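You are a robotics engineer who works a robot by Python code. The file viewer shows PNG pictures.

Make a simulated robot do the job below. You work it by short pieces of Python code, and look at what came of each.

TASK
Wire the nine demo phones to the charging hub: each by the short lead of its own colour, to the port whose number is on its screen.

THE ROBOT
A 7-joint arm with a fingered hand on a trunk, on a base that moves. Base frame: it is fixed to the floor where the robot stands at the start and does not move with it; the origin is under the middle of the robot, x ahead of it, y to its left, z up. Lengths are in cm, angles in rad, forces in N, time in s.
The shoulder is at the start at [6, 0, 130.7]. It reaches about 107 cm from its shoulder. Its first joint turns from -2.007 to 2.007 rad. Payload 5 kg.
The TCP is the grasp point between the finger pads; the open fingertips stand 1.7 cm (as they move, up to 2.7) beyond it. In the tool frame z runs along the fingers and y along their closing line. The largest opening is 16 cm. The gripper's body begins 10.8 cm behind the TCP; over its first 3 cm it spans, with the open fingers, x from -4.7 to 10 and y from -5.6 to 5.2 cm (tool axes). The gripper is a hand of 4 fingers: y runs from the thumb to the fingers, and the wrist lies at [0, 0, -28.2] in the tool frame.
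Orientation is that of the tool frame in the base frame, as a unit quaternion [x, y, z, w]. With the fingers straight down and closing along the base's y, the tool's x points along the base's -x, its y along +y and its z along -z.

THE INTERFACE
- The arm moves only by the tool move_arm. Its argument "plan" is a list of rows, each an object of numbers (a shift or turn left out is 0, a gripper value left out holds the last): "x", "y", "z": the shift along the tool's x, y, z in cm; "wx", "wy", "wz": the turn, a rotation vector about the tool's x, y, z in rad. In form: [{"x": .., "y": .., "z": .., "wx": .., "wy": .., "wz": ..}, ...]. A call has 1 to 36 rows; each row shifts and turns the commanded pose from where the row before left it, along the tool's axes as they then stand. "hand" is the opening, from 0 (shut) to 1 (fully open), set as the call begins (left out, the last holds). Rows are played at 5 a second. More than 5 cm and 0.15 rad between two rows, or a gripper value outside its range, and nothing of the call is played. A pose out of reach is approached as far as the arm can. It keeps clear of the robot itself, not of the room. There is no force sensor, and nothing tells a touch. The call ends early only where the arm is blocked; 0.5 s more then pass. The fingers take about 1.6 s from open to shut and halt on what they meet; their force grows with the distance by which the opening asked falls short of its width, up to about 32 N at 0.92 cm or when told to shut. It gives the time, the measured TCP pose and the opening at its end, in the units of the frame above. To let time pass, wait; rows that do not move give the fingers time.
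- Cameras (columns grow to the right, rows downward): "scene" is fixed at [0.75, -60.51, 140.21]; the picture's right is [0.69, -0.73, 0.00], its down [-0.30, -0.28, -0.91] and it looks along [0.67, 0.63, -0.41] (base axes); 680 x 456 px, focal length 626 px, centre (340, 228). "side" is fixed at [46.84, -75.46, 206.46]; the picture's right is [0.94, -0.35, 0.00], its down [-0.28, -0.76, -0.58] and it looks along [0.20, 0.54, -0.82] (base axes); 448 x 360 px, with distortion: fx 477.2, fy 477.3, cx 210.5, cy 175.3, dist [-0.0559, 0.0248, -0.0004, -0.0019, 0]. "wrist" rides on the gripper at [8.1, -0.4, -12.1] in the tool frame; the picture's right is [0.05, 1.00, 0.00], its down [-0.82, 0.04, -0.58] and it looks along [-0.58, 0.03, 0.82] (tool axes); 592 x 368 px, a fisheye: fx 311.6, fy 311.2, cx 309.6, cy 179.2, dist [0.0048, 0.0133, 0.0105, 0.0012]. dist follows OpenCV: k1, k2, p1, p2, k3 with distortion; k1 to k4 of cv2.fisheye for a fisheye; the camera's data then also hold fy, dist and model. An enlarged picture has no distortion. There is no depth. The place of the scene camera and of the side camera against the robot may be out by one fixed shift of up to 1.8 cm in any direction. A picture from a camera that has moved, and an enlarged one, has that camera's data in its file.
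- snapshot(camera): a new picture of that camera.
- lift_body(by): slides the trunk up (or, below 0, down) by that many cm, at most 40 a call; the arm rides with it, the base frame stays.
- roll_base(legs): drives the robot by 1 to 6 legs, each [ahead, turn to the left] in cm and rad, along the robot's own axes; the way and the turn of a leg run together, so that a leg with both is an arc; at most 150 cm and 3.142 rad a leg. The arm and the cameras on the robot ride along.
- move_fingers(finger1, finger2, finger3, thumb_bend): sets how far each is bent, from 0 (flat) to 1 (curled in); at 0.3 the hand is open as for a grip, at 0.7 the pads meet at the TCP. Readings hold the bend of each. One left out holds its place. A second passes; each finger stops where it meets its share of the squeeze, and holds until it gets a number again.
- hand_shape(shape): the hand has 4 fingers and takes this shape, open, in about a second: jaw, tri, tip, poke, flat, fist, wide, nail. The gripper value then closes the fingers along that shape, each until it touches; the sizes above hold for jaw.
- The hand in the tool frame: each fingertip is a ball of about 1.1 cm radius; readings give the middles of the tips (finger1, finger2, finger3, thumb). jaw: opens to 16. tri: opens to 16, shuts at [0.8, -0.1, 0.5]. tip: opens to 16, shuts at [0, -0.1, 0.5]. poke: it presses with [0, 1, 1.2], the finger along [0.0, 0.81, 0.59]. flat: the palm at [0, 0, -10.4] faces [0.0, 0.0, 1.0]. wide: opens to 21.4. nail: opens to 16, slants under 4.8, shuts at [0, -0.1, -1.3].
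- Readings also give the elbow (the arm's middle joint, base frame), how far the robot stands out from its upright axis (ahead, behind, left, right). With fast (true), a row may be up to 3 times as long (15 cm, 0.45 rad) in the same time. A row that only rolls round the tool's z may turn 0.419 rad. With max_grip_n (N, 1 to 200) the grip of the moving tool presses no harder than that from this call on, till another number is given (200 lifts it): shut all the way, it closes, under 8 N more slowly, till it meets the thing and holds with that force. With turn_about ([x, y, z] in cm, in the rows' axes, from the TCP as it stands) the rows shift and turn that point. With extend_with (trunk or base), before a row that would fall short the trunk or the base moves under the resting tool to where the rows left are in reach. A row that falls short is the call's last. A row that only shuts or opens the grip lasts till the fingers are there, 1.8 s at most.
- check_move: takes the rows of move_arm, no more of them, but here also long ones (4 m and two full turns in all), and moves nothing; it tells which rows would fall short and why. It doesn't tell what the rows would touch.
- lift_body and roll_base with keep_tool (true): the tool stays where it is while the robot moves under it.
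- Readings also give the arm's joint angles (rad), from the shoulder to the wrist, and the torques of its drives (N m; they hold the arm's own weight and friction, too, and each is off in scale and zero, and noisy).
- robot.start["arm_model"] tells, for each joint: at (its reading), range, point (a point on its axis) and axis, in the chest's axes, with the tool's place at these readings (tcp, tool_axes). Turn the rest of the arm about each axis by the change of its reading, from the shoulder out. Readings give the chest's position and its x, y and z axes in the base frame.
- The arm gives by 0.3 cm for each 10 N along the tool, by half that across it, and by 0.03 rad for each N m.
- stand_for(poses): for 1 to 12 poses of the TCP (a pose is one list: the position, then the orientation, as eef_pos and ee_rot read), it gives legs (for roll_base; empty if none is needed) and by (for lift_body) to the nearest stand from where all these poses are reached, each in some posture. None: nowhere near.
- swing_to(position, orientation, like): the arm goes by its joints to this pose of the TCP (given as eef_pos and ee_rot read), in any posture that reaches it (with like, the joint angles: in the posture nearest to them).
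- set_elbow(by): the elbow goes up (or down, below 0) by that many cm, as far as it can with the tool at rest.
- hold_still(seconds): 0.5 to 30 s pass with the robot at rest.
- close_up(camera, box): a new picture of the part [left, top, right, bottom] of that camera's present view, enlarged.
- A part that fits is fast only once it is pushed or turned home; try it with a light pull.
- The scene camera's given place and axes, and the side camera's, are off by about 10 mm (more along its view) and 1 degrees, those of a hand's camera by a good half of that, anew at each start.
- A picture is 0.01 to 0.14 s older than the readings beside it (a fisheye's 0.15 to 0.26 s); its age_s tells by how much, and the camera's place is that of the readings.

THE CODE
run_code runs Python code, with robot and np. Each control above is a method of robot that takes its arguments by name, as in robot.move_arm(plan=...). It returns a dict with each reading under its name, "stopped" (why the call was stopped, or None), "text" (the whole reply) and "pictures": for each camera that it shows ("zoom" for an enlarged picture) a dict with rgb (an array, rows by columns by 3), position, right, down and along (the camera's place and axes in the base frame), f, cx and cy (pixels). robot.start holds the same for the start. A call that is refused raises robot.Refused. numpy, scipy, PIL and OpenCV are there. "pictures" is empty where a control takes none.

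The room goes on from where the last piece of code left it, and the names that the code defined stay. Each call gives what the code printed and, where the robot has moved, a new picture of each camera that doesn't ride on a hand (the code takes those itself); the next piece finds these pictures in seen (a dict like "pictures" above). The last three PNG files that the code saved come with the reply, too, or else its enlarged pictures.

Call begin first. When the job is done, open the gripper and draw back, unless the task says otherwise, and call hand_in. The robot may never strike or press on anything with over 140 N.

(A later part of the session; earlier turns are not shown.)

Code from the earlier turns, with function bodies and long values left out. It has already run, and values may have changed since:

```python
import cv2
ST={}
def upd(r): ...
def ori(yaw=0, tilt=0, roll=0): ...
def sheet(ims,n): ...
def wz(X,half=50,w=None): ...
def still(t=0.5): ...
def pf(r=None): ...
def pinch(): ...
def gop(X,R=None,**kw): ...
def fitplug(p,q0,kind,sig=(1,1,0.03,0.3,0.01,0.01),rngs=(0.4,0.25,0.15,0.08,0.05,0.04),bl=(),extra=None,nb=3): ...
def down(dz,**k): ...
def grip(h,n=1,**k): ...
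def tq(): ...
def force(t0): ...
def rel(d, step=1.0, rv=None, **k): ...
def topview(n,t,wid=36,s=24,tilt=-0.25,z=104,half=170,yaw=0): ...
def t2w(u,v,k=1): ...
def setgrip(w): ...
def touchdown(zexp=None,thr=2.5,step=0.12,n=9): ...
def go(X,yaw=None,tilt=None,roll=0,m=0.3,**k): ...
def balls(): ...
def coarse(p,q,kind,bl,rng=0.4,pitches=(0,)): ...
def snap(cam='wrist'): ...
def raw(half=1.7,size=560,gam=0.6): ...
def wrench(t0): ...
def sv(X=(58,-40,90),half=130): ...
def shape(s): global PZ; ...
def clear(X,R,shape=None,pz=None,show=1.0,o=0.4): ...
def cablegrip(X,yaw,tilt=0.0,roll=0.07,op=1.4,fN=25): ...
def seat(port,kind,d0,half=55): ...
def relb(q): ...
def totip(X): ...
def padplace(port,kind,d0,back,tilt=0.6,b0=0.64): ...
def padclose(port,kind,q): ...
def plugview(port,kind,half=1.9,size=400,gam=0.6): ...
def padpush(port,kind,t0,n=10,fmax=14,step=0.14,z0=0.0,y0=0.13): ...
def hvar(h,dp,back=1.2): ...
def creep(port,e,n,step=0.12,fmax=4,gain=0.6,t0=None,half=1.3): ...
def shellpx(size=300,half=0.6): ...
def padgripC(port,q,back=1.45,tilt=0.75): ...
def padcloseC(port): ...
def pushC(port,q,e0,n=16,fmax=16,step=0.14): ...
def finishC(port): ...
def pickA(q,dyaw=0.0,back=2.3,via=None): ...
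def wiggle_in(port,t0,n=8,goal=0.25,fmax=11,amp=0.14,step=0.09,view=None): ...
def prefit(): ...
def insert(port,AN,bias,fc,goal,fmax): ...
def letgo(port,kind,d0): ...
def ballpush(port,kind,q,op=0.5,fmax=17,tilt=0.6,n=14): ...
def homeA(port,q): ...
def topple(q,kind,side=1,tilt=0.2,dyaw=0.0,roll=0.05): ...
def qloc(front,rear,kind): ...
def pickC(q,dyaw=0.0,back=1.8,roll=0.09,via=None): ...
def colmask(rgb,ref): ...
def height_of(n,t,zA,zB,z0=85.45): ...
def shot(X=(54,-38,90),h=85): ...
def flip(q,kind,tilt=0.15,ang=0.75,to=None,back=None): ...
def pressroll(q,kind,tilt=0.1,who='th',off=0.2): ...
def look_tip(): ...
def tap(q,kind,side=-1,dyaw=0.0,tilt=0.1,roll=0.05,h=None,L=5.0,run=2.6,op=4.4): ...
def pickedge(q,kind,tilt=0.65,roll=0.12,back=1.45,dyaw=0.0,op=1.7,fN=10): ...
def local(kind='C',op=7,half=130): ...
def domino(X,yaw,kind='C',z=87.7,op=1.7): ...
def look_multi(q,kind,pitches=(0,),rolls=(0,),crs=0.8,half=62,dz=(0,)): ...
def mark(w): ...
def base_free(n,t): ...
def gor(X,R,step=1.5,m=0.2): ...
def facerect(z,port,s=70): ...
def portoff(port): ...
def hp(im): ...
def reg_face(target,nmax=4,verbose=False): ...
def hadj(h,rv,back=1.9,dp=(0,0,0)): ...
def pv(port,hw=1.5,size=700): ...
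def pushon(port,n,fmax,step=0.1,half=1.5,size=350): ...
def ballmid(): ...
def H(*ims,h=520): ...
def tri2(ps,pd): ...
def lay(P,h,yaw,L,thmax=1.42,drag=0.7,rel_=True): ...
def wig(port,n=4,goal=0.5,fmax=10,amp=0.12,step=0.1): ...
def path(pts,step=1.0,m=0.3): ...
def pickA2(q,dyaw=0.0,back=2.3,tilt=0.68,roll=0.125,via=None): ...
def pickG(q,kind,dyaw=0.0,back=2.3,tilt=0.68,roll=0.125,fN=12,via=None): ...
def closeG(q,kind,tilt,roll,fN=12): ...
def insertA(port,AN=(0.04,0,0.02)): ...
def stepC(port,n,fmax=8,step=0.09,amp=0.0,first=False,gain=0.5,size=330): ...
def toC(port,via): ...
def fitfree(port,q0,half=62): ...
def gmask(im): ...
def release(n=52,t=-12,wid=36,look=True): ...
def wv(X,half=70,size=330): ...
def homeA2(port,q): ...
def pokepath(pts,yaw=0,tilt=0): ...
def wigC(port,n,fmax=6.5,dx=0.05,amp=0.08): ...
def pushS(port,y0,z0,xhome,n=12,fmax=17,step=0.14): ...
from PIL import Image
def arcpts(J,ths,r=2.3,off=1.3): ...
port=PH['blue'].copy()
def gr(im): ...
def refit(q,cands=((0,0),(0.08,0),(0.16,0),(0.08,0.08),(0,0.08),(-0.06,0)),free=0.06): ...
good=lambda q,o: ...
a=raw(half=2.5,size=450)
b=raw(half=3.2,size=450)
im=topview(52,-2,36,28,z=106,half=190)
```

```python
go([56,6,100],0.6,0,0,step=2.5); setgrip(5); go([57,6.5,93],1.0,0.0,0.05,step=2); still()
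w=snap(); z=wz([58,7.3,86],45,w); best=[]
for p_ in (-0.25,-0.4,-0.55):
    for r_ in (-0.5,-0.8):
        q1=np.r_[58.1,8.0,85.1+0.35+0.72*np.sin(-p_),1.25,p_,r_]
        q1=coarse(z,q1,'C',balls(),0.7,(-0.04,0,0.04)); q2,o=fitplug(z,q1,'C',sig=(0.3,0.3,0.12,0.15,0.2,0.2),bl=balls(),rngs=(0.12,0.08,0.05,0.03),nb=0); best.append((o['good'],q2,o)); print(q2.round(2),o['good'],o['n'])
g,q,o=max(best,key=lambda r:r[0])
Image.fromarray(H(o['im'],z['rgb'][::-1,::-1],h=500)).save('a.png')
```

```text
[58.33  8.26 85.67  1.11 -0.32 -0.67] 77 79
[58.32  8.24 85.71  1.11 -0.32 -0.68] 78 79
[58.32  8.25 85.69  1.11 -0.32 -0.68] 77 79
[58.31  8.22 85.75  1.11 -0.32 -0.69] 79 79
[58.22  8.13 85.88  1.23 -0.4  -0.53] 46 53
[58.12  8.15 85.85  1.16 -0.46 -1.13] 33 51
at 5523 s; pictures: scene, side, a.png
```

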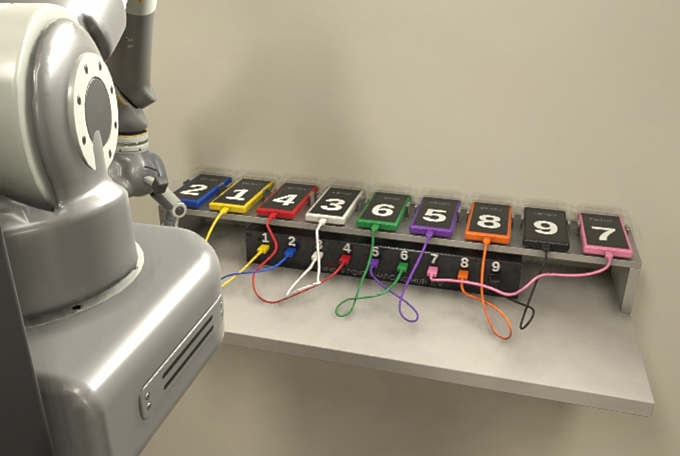

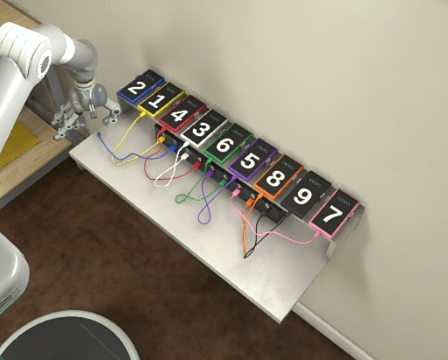

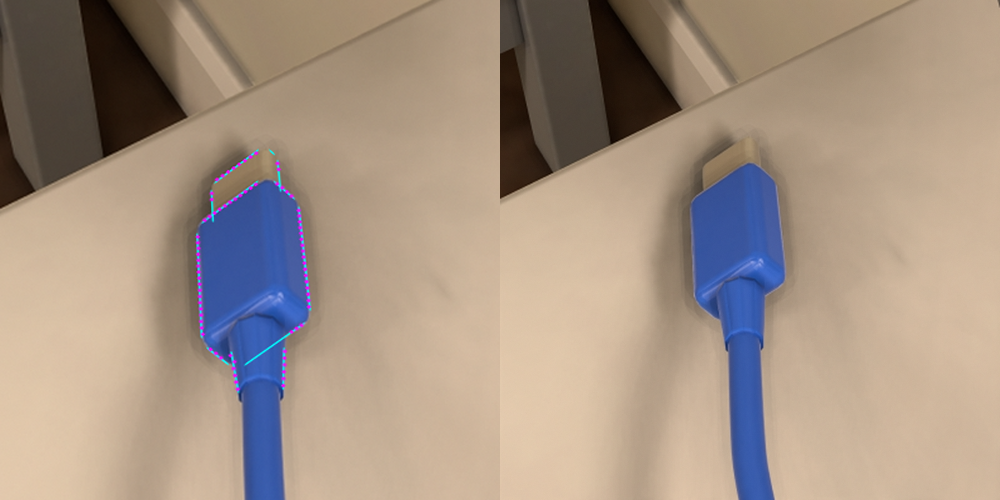

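```python
go([56.5,6,97],1.0,0,0,step=2); shape('poke')
X=np.array([57.97,7.05,88.4]); R=ori(1.1,0,0); print(clear(X-[0,0,1.5],R,show=0.8))
go(X+[0,0,2],1.1,0,0,step=1.5); gop(X,R,step=0.8); still(); rel(X-pinch()); still(); ims=[wv([57.8,7.0,86],45,330)]; t0=tq()
for i in range(14):
    down(0.15); f=force(t0)
    if i%3==2: ims.append(wv([57.8,7.0,86],45,330))
    if f[2]>4: break
print(pinch(),f); ims.append(wv([57.8,7.0,86],45,330))
Image.fromarray(sheet(ims,3)).save('a.png')
```

```text
poke 0.0 [0.81, 0.81, 0.81, 0.35] [[2.97, 1.39, -4.03], [-0.01, 1.4, -3.93], [-3.0, 1.43, -3.86], [0.04, 0.02, 0.39]]
[('th', 'table', 0.5)]
[58.113  6.679 87.049] [-0.153 -0.747  5.546]
at 5544 s; pictures: scene, side, a.png
```

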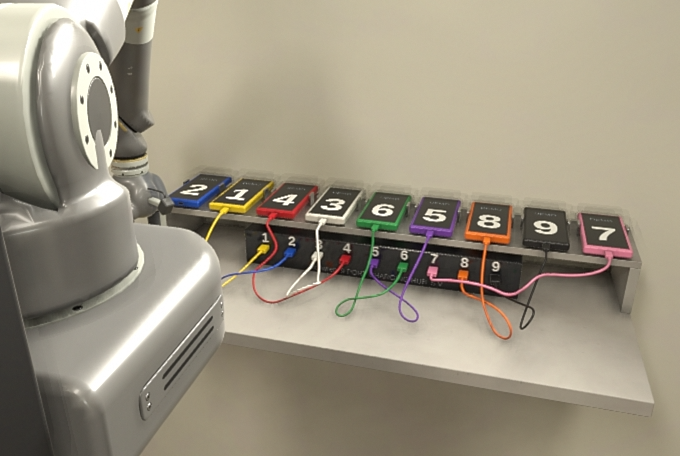

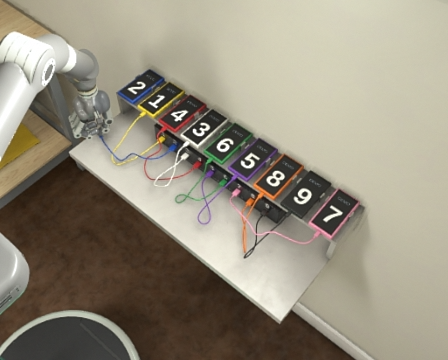

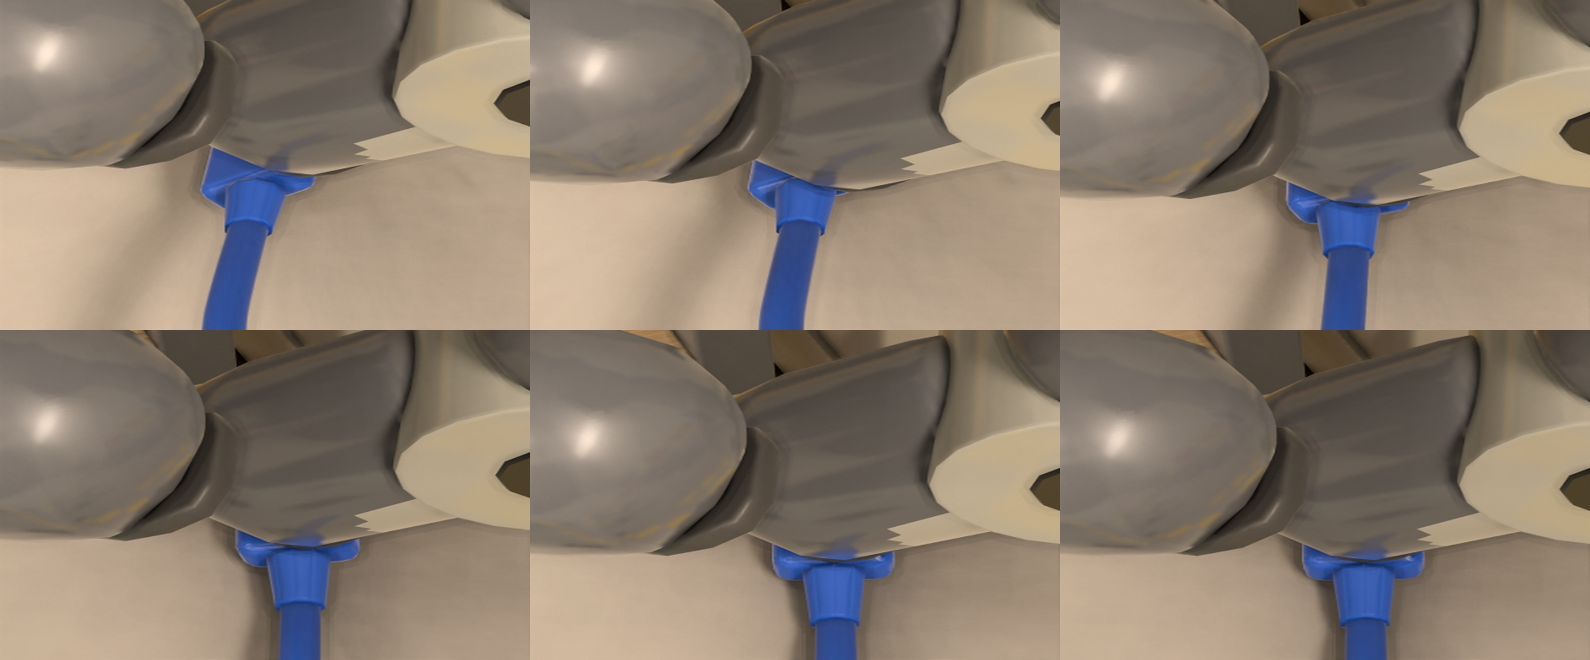

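```python
upd(robot.hold_still(seconds=6)); rel([0,0,0.6],0.1); rel([0,0,1.2],0.3); rel([-0.5,-0.5,5],1.5); still(); shape('nail'); setgrip(5)
go([57,6.5,93],1.0,0.0,0.05,step=2); still()
w=snap(); z=wz([58,7.3,86],45,w); best=[]
for p_,r_ in ((-0.03,0),(-0.15,-0.2),(-0.3,-0.3),(-0.3,-0.65)):
    q1=np.r_[58.45,8.15,85.1+0.3+0.72*np.sin(-p_),1.13,p_,r_]
    q1=coarse(z,q1,'C',balls(),0.7,(-0.04,0,0.04)); q2,o=fitplug(z,q1,'C',sig=(0.3,0.3,0.12,0.15,0.2,0.2),bl=balls(),rngs=(0.12,0.08,0.05,0.03),nb=0); best.append((o['good'],q2,o)); print(q2.round(2),o['good'],o['n'])
g,q,o=max(best,key=lambda r:r[0])
Image.fromarray(H(o['im'],z['rgb'][::-1,::-1],h=500)).save('a.png')
```

```text
nail 15.98 [0.01, 0.3, 0.01, 0.3] [[3.01, 12.51, -1.49], [-0.03, 8.96, 0.57], [-3.05, 12.53, -1.58], [0.03, -9.32, 0.44]]
[58.16  8.66 85.65  1.25 -0.06 -0.16] 7 9
[58.02  8.74 85.69  1.23 -0.23 -0.37] 9 9
[58.19  8.91 86.03  1.13 -0.35 -0.32] 11 14
[58.46  8.58 85.94  1.12 -0.25 -0.63] 9 9
at 5562 s; pictures: scene, side, a.png
```

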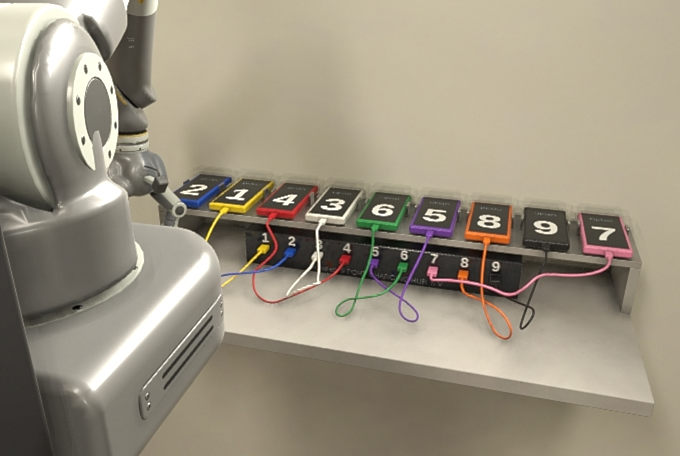

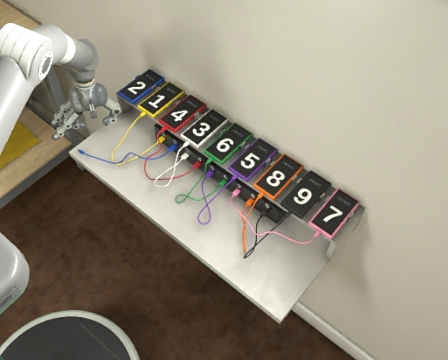

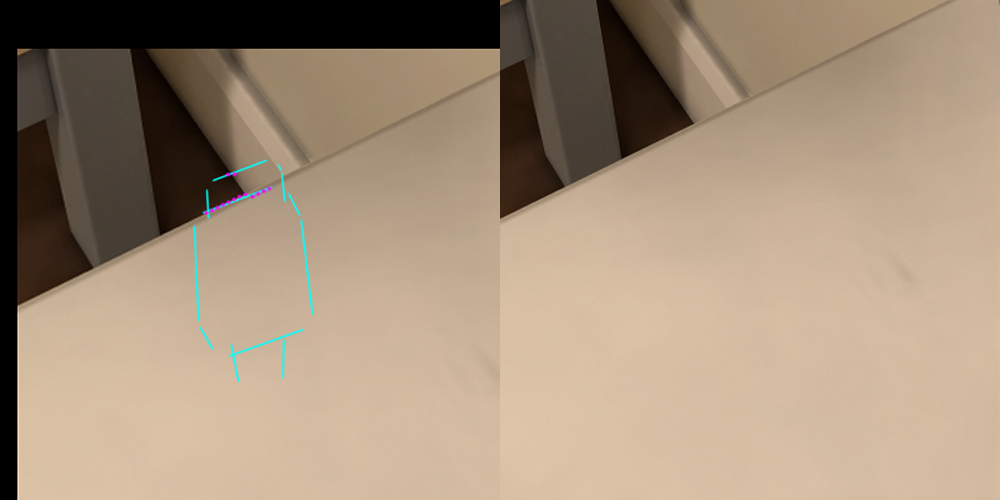

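```python
go([53,3,104],0,0,0,step=2.5); setgrip(14); im=topview(50,0,36,28,z=106,half=190); ST['yaw']=0
Image.fromarray(im).save('a.png'); Image.fromarray(H(wv([50,6,86],30,520),sv([53,1,87],32),h=520)).save('b.png')
```

```text
at 5568 s; pictures: scene, side, a.png, b.png
```

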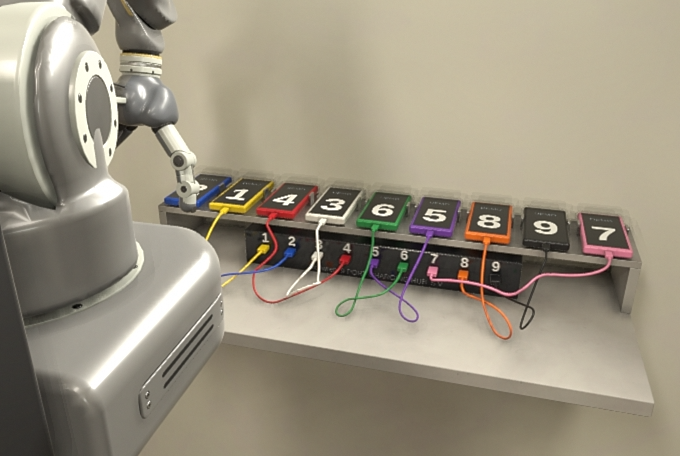

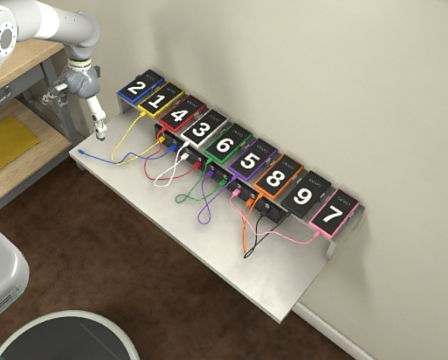

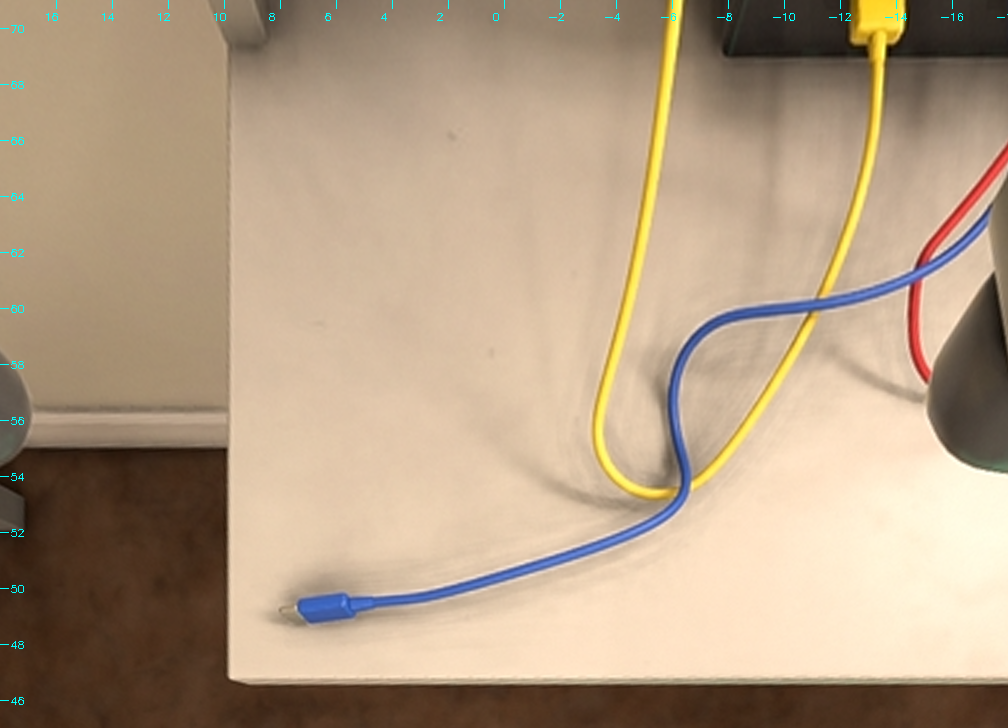

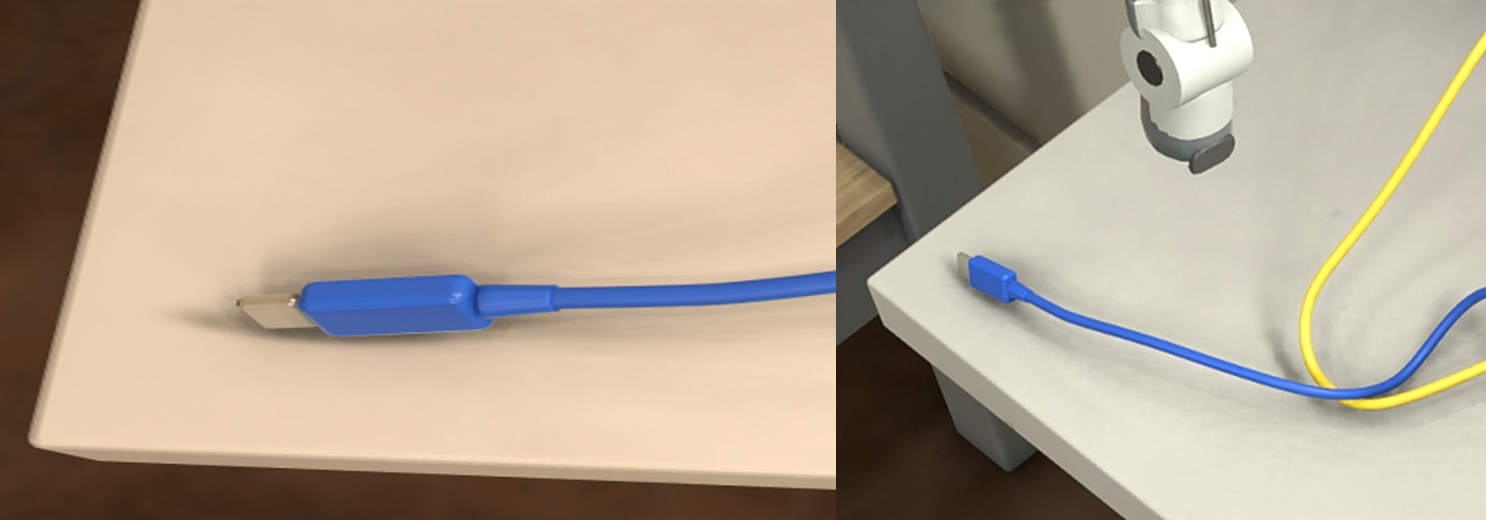

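```python
P=t2w(512,574); print(P)
setgrip(1.6); go([50.5,0,101],-1.31,0,0.06,step=2.5)
a=cablegrip(P,-1.31,0,roll=0.06,op=1.6,fN=20); b=wv([49.5,5,86],75,350)
Image.fromarray(H(a,b,h=380)).save('a.png')
```

```text
[50.5   -0.286]
[]
touch [50.426 -0.052 86.082] [-1.181  0.874  4.632]
nail 0.0 [0.03, 0.75, 0.02, 0.84] [[3.01, 12.21, -1.25], [-0.03, 0.85, -1.05], [-2.97, 12.45, -1.45], [0.03, -0.95, -1.38]]
at 5592 s; pictures: scene, side, a.png
```

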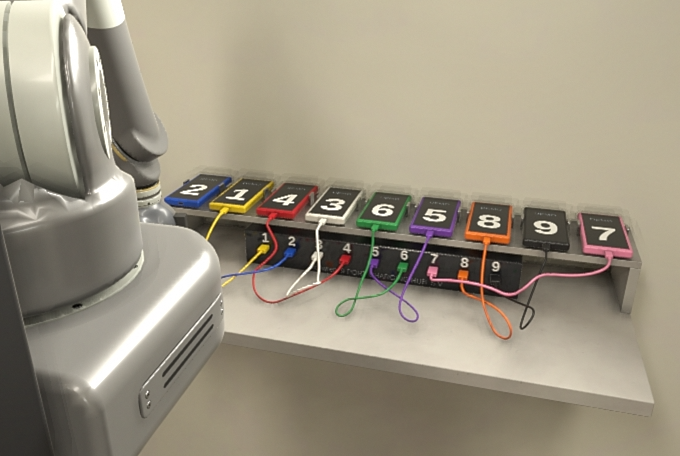

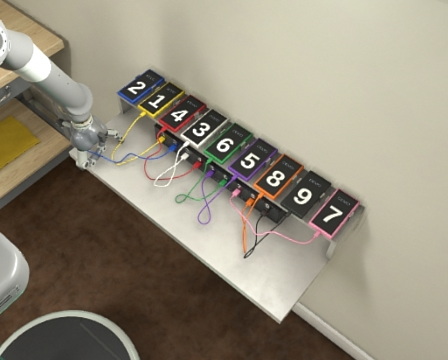

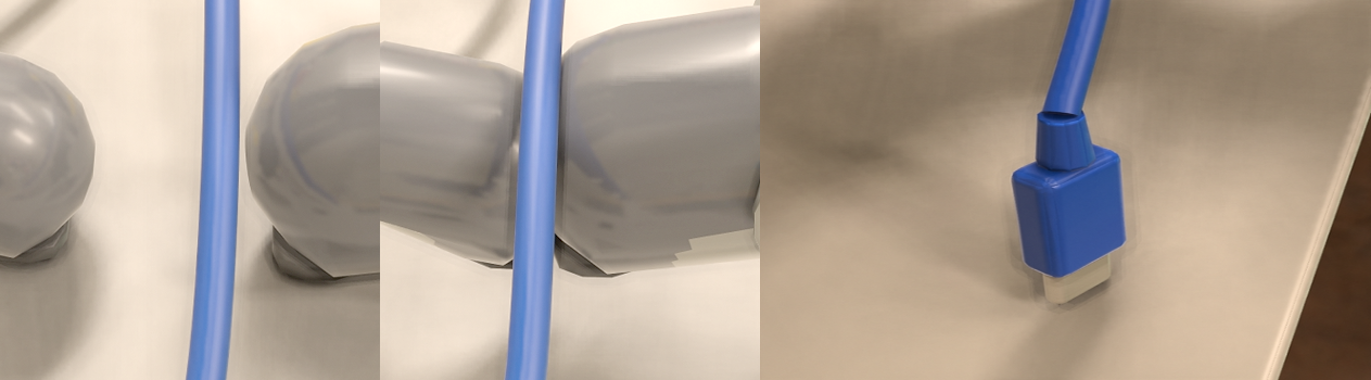

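```python
print(pinch())
w=snap()
Image.fromarray(H(w['rgb'][::-1,::-1],sv([51,2,87],25),h=560)).save('a.png')
```

```text
[50.582 -0.133 87.514]
at 5594 s; pictures: a.png
```

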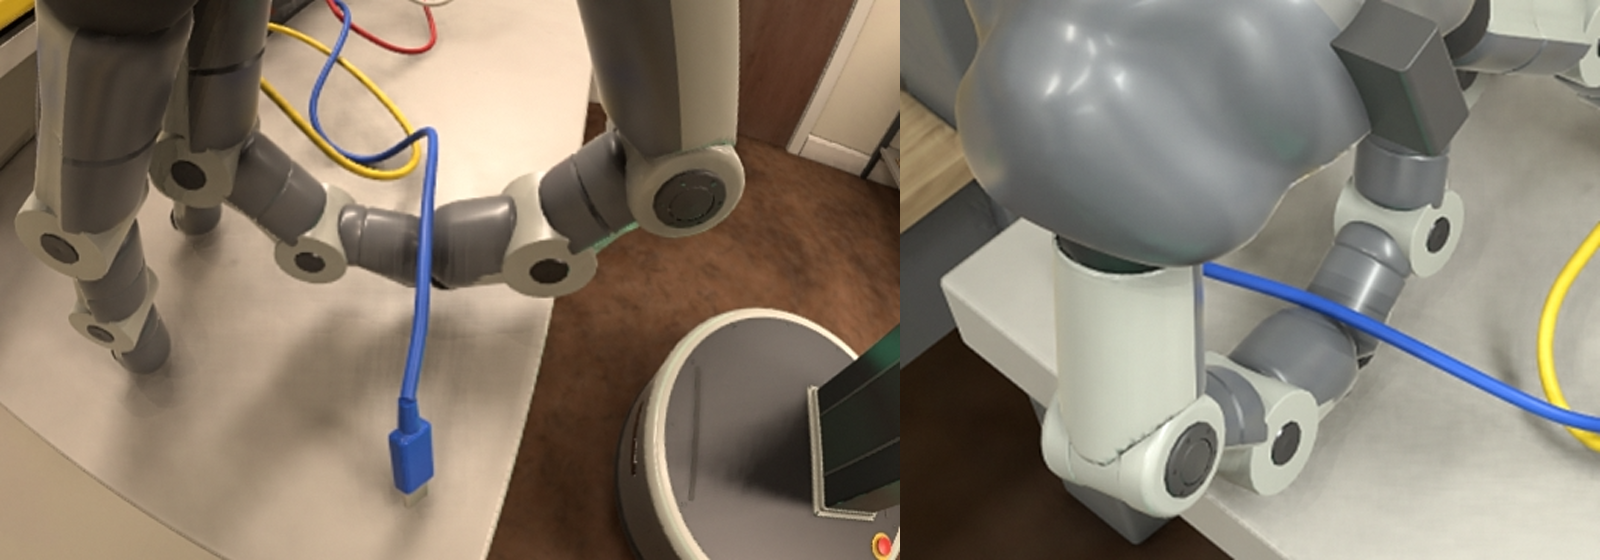

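```python
grip(1.5/16,max_grip_n=200); still(1.0); rel([0,0,0.7]); still(); print(pinch())
a=raw(half=2.2,size=380); b=sv([50.5,0,87],12)
Image.fromarray(H(a,b,wv([49.5,5,86],75,350),h=420)).save('a.png')
```

```text
[50.409  0.023 88.192]
at 5599 s; pictures: scene, side, a.png
```

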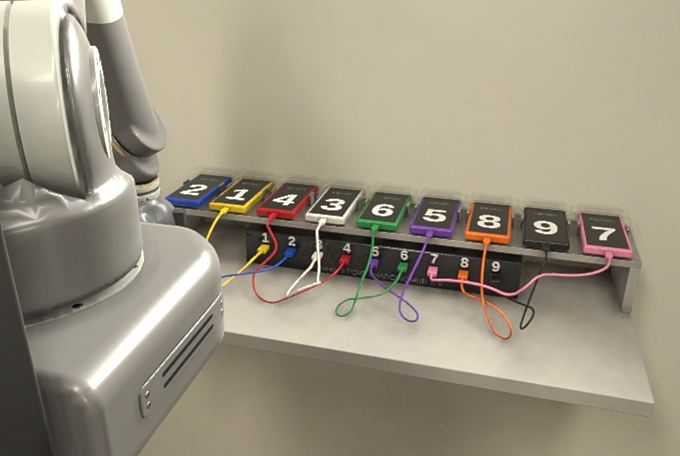

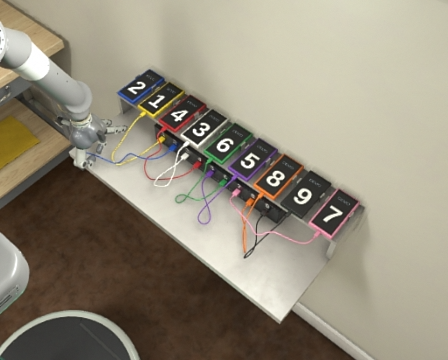

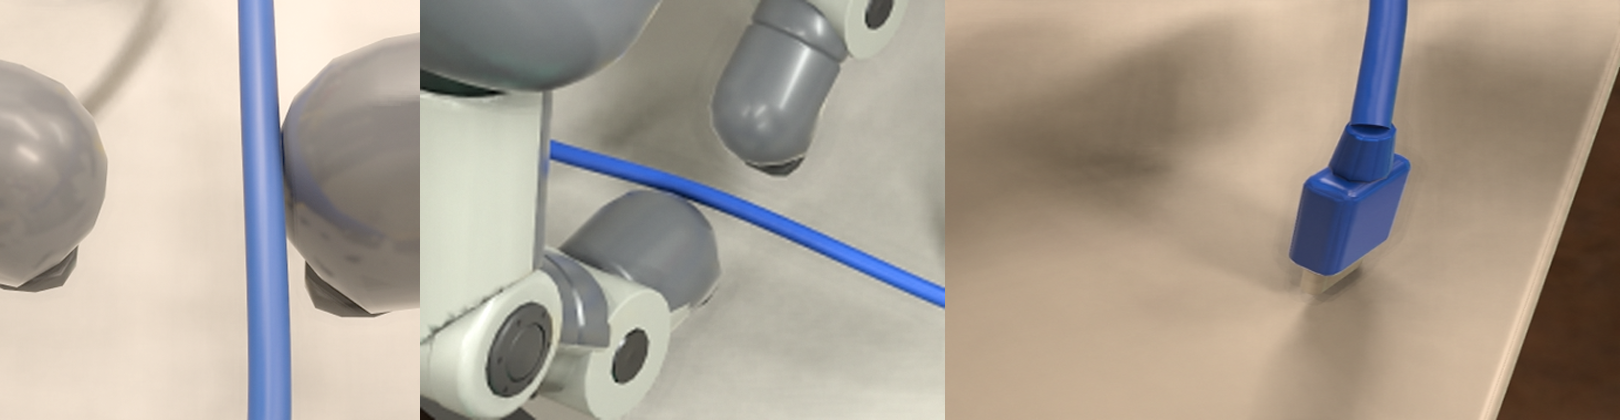

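```python
def cw(im):
    g=im.astype(float); m=(g[...,2]-g[...,0])>45; r=m[im.shape[0]//2-15:im.shape[0]//2+15]; xs=np.nonzero(r)[1]; return r.sum(1).mean()/im.shape[0]*420, (xs.mean()/im.shape[1]-0.5)*4.4
ims=[]
for dz in (0.0,0.7,0.7):
    rel([-0.35*(dz>0),-0.08*(dz>0),dz]); still(); a=raw(half=2.2,size=420); print(pinch().round(2),np.round(cw(a),2)); ims.append(a)
Image.fromarray(H(*ims,h=400)).save('a.png')
```

```text
[50.57  0.15 88.26] [38.47  0.56]
[50.1  -0.28 88.98] [16.77  0.48]
code526:2: RuntimeWarning: Mean of empty slice.
  g=im.astype(float); m=(g[...,2]-g[...,0])>45; r=m[im.shape[0]//2-15:im.shape[0]//2+15]; xs=np.nonzero(r)[1]; return r.sum(1).mean()/im.shape[0]*420, (xs.mean()/im.shape[1]-0.5)*4.4
numpy/_core/_methods.py:144: RuntimeWarning: invalid value encountered in scalar divide
  ret = ret.dtype.type(ret / rcount)
[49.83 -0.26 89.65] [ 0. nan]
at 5603 s; pictures: scene, side, a.png
```

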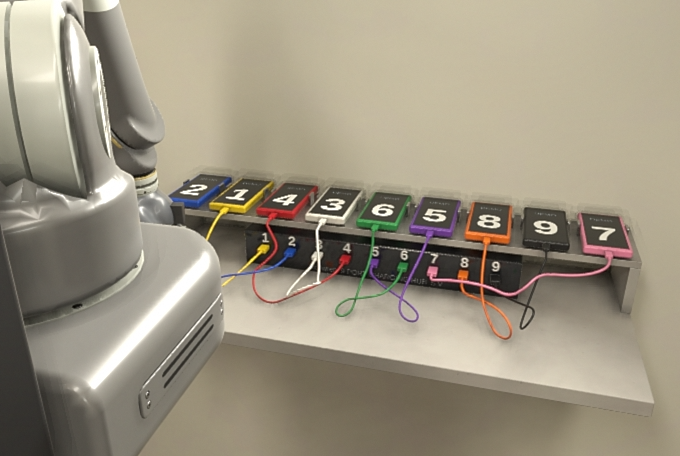

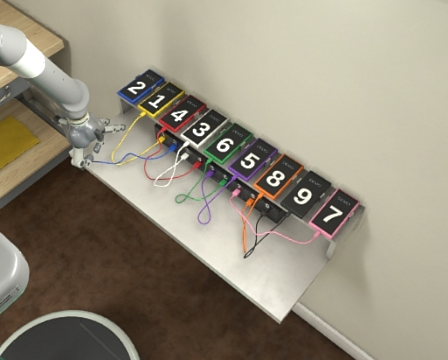

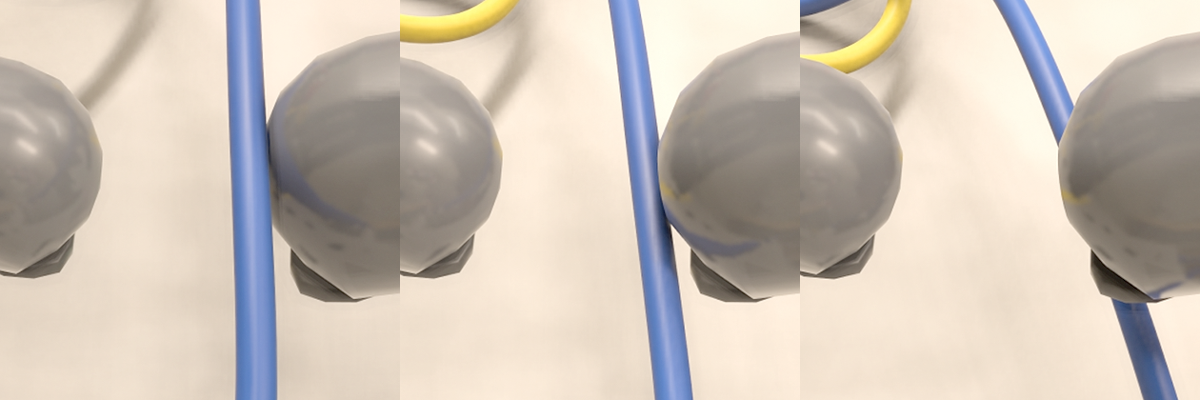

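```python
rel([0,0,5],1.5); go([50,0,103],0,0,0,step=2.5); setgrip(14); im=topview(48,0,36,28,z=106,half=190); ST['yaw']=0
Image.fromarray(im).save('a.png'); Image.fromarray(H(wv([48,5,86],34,520),sv([51,1,87],32),h=520)).save('b.png')
```

```text
at 5610 s; pictures: scene, side, a.png, b.png
```

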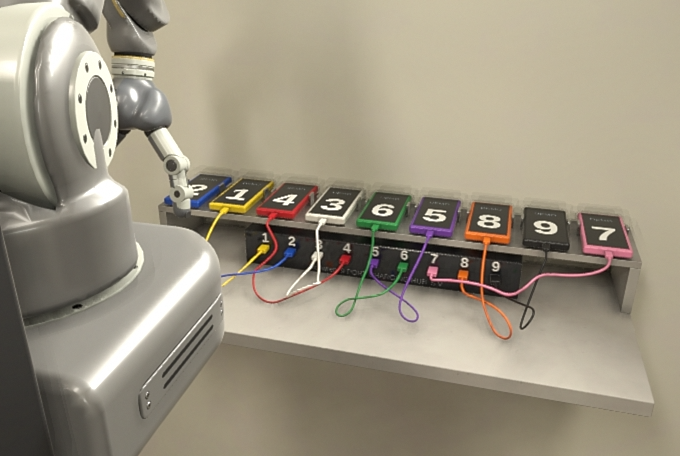

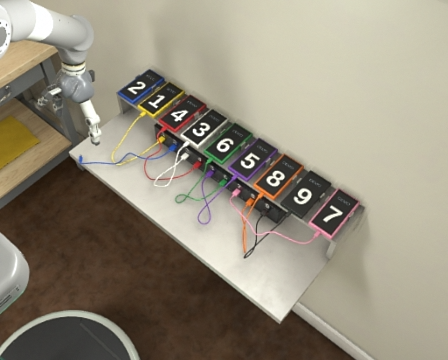

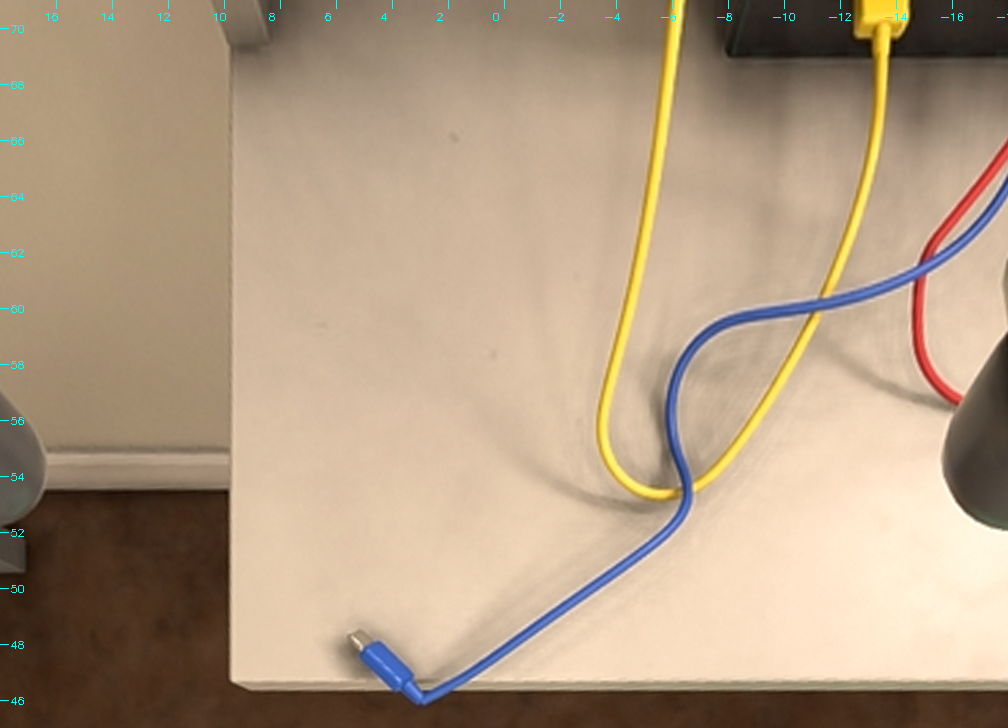

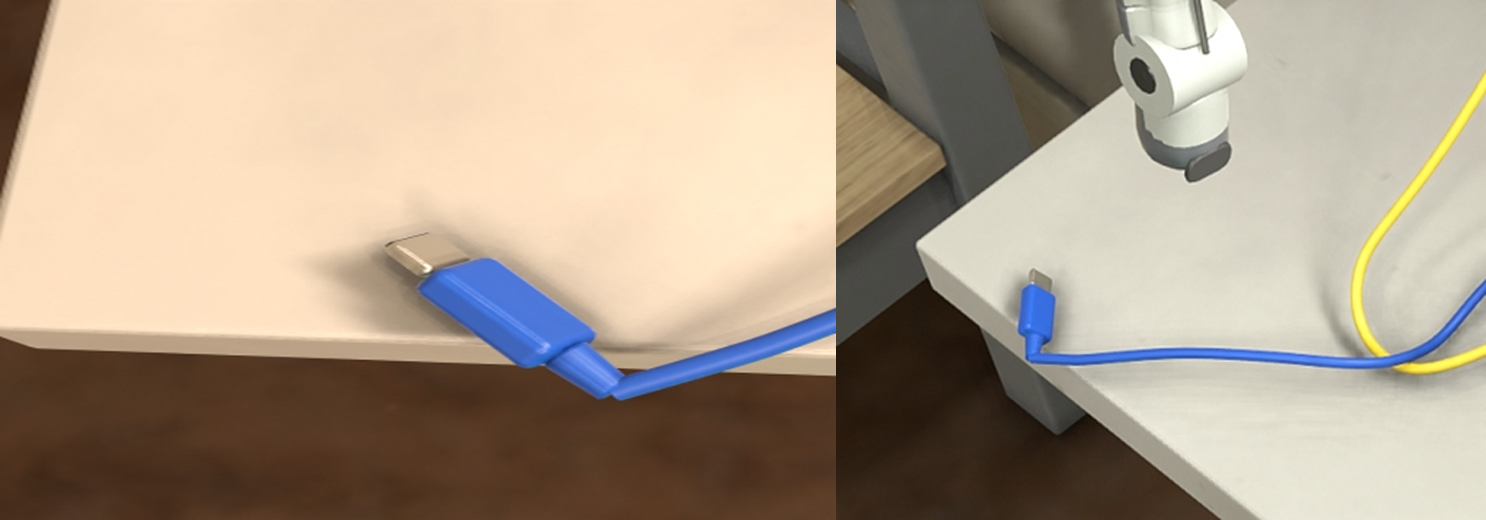

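```python
P=t2w(538,627); print(P)
setgrip(1.8); go([P[0],P[1],98],-0.94,0,0.05,step=2.5); go([P[0],P[1],89.5],-0.94,0,0.05,step=1.5); still(); ims=[]
for zt in (89.5,88.5,87.7):
    rel([0,0,zt-pinch()[2]]); still(); a=raw(half=2.2,size=420); c=cw(a); print(pinch().round(2),np.round(c,2)); ims.append(a)
    if np.isfinite(c[1]) and abs(c[1]+0.1)>0.25: rel([-(c[1]+0.1)*0.81,-(c[1]+0.1)*0.59,0]); still()
Image.fromarray(H(*ims,h=400)).save('a.png')
```

```text
[48.607 -1.214]
[48.65 -1.28 89.52] [28.7   0.32]
[48.44 -1.47 88.33] [30.77 -0.19]
[48.54 -1.66 87.85] [32.4 -0.3]
at 5622 s; pictures: scene, side, a.png
```

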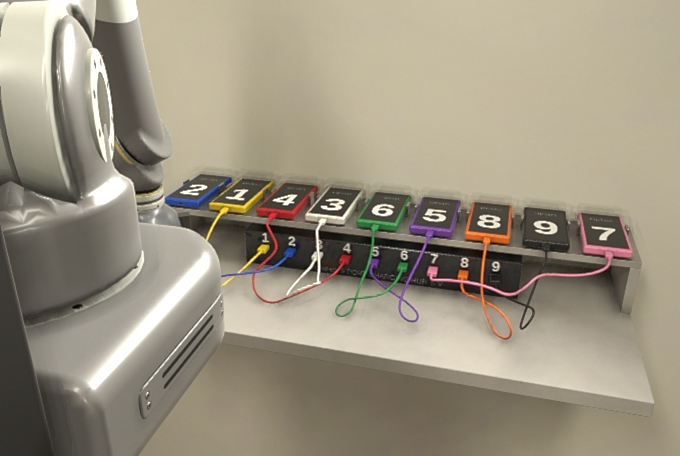

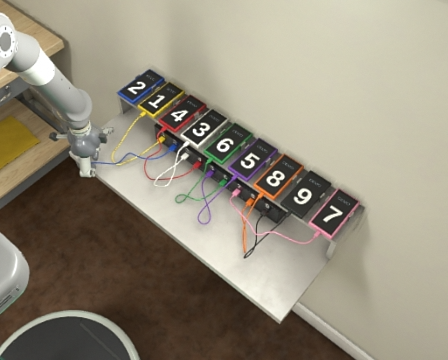

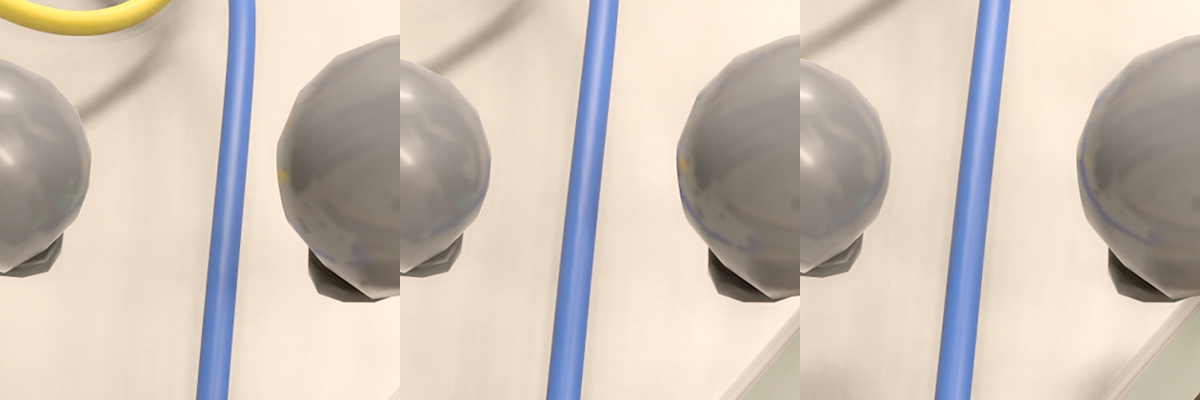

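```python
rel([0.1,0.07,-0.6]); still(); a=raw(half=2.2,size=420); print(pinch().round(2),np.round(cw(a),2))
grip(0.0,max_grip_n=20); still(1); pf(); b=raw(half=2.2,size=420)
rel([0.6,0.3,0.8]); rel([0.6,0.3,0.8]); still(); c=raw(half=2.2,size=420)
Image.fromarray(H(a,b,c,h=400)).save('a.png'); Image.fromarray(H(snap()['rgb'][::-1,::-1],h=500)).save('b.png')
```

```text
[48.44 -1.41 87.29] [34.17 -0.19]
nail 0.0 [0.23, 0.77, 0.23, 0.86] [[2.97, 9.96, 0.14], [-0.01, 0.51, -1.26], [-3.03, 9.9, 0.25], [-0.04, -1.12, -1.37]]
at 5628 s; pictures: scene, side, a.png, b.png
```

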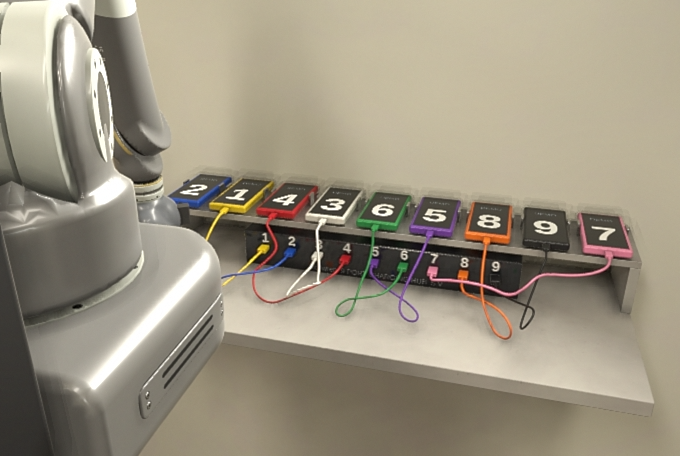

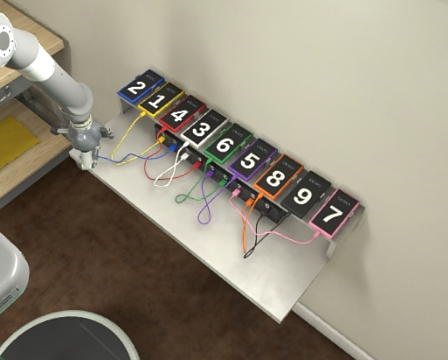

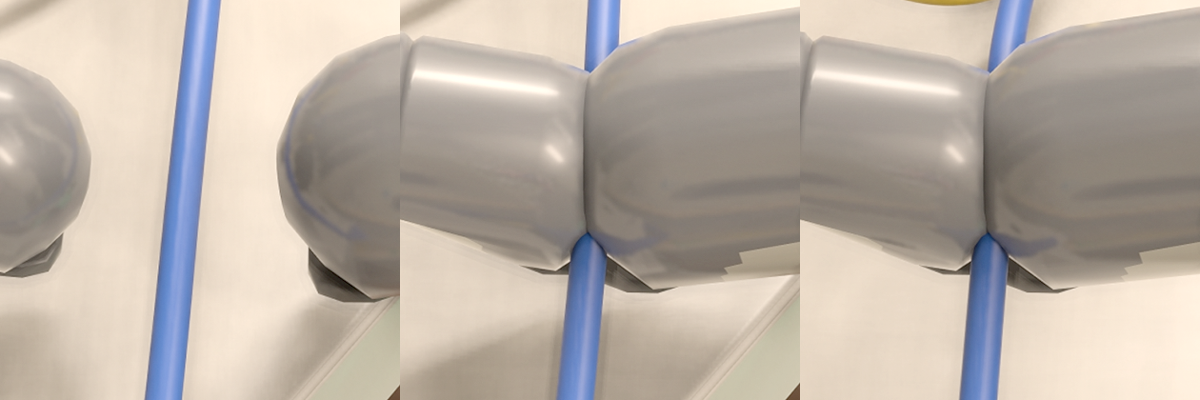

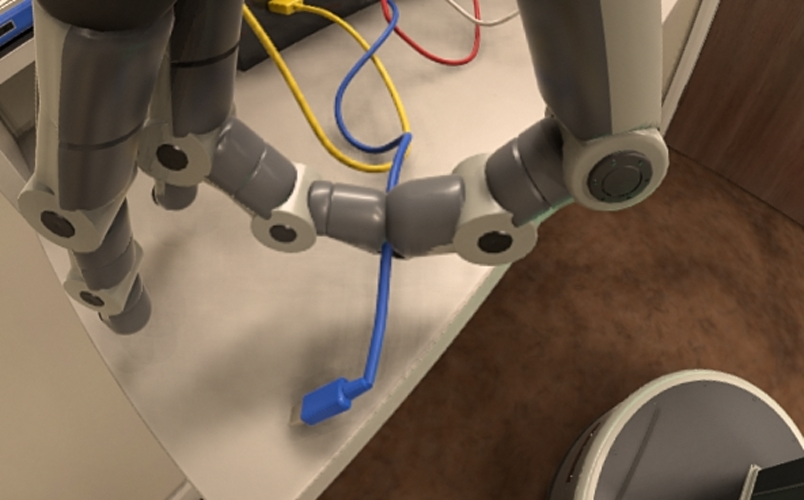

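```python
go([51,0.3,92.3],-1.1,0,0.03,step=0.7); go([52.3,1.5,92.0],-1.3,0,0.03,step=0.7); still(); upd(robot.hold_still(seconds=3))
w=snap(); z=wz([51,6.2,88],45,w)
Image.fromarray(H(w['rgb'][::-1,::-1],z['rgb'][::-1,::-1],h=500)).save('a.png')
```

```text
at 5634 s; pictures: scene, side, a.png
```

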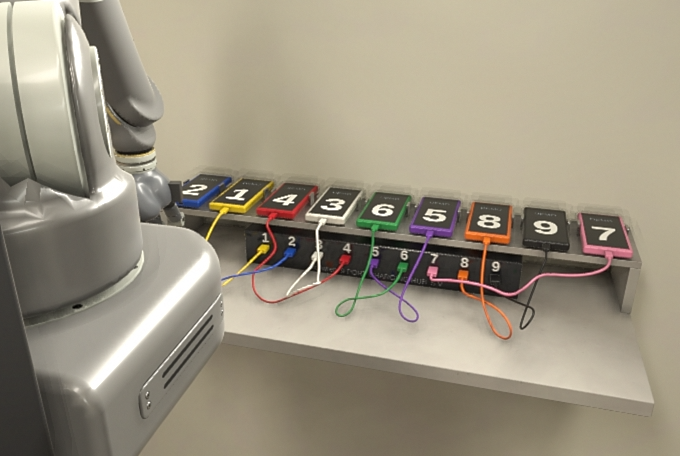

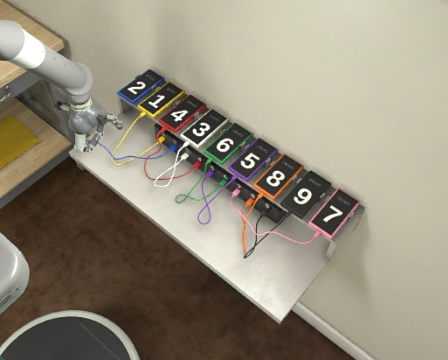

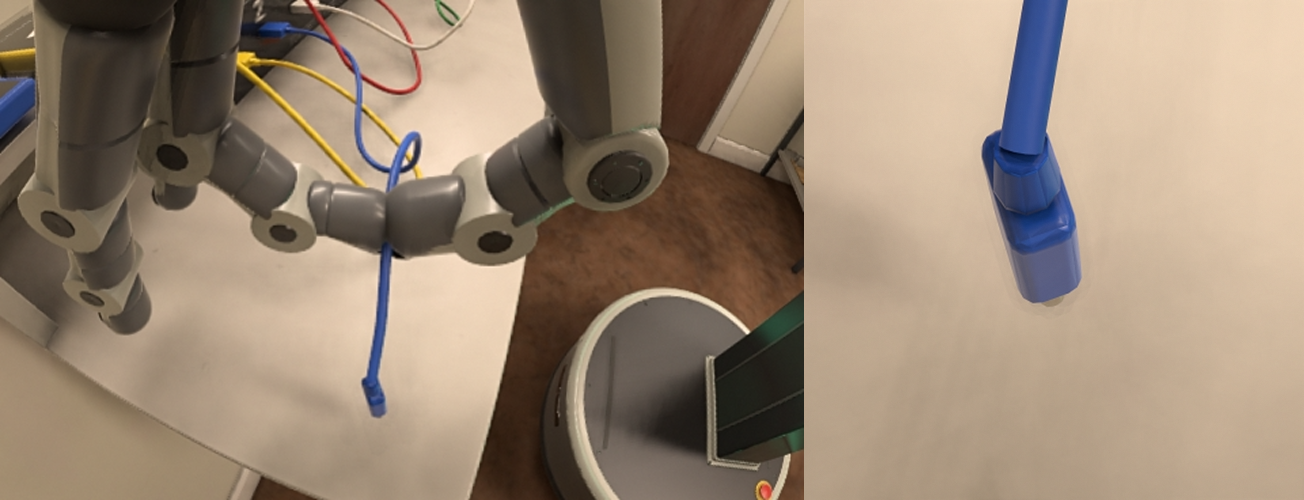

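```python
S=np.array([51.2,1.8]); th0=0.62; U=lambda a:np.array([np.cos(a),np.sin(a)])
go([*S,91.8],-1.3,0,0.03,step=0.6); ims=[]
for bk,z in ((0,90.6),(1.0,90.0),(2.0,89.2),(2.8,88.2),(3.3,87.2)):
    go([*(S-U(th0)*bk),z],-1.3,0,0.05,step=0.35); still(); ims.append(wv([49.5,6,86],70,300))
Image.fromarray(sheet(ims,3)).save('a.png')
```

```text
at 5643 s; pictures: scene, side, a.png
```

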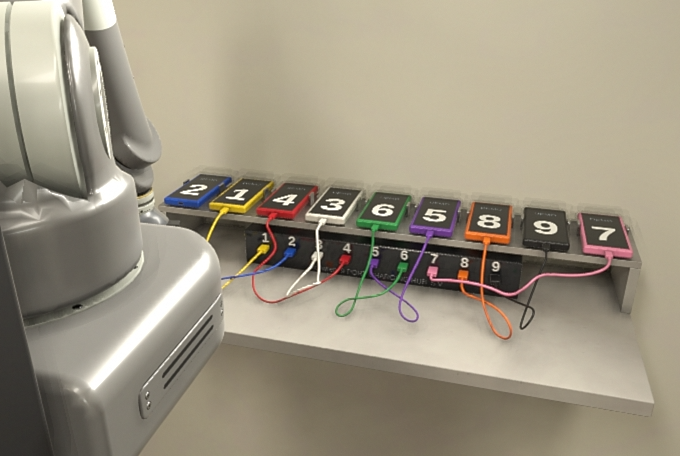

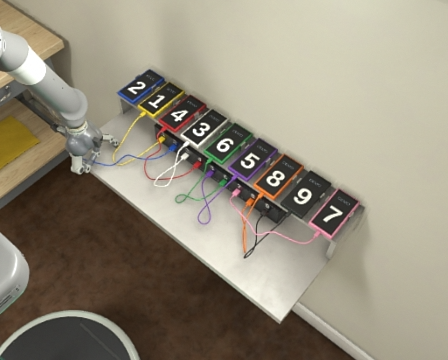

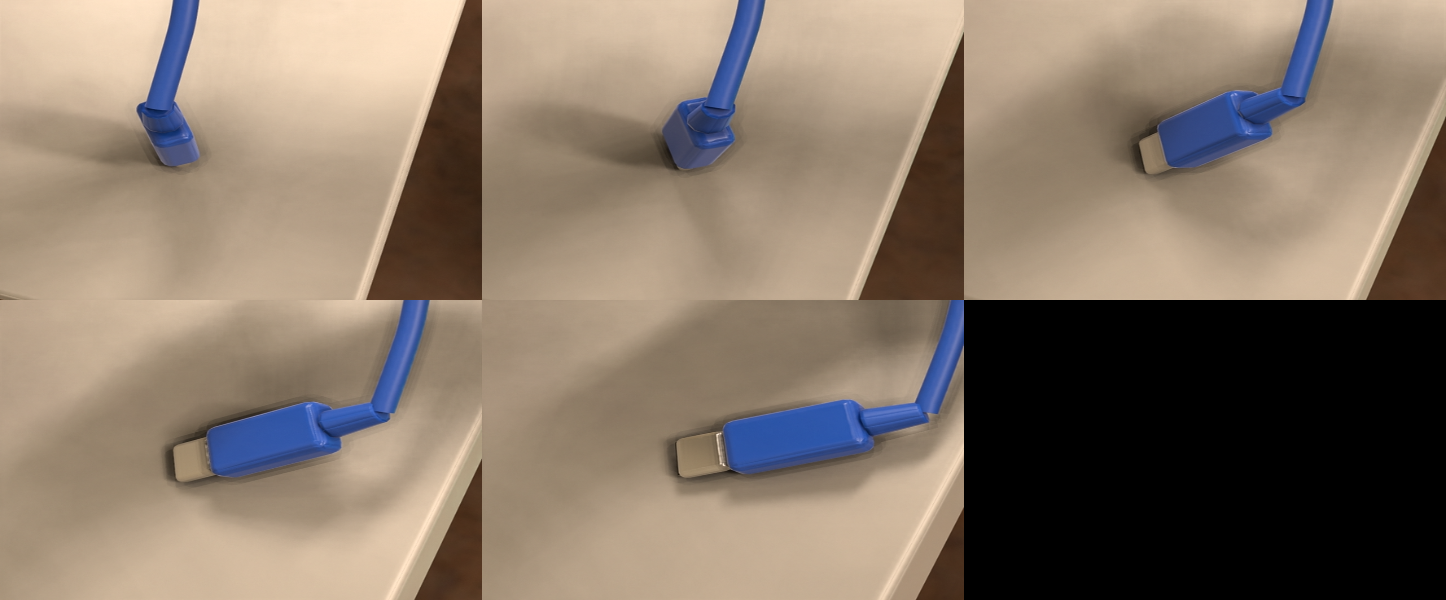

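```python
X0=pinch()[:2]; ims=[]
for th in (0.85,1.15,1.45,1.75):
    go([*(X0+3.4*U(0.55)-3.45*U(th)),86.8],-1.3,0,0.055,step=0.3); still(); z=wz([49.5,5.5,85.5],62); ims.append(cv2.resize(z['rgb'][::-1,::-1],(380,380)))
print(pinch())
Image.fromarray(H(*ims,h=380)).save('a.png')
```

```text
[52.048 -1.753 86.764]
at 5650 s; pictures: scene, side, a.png
```

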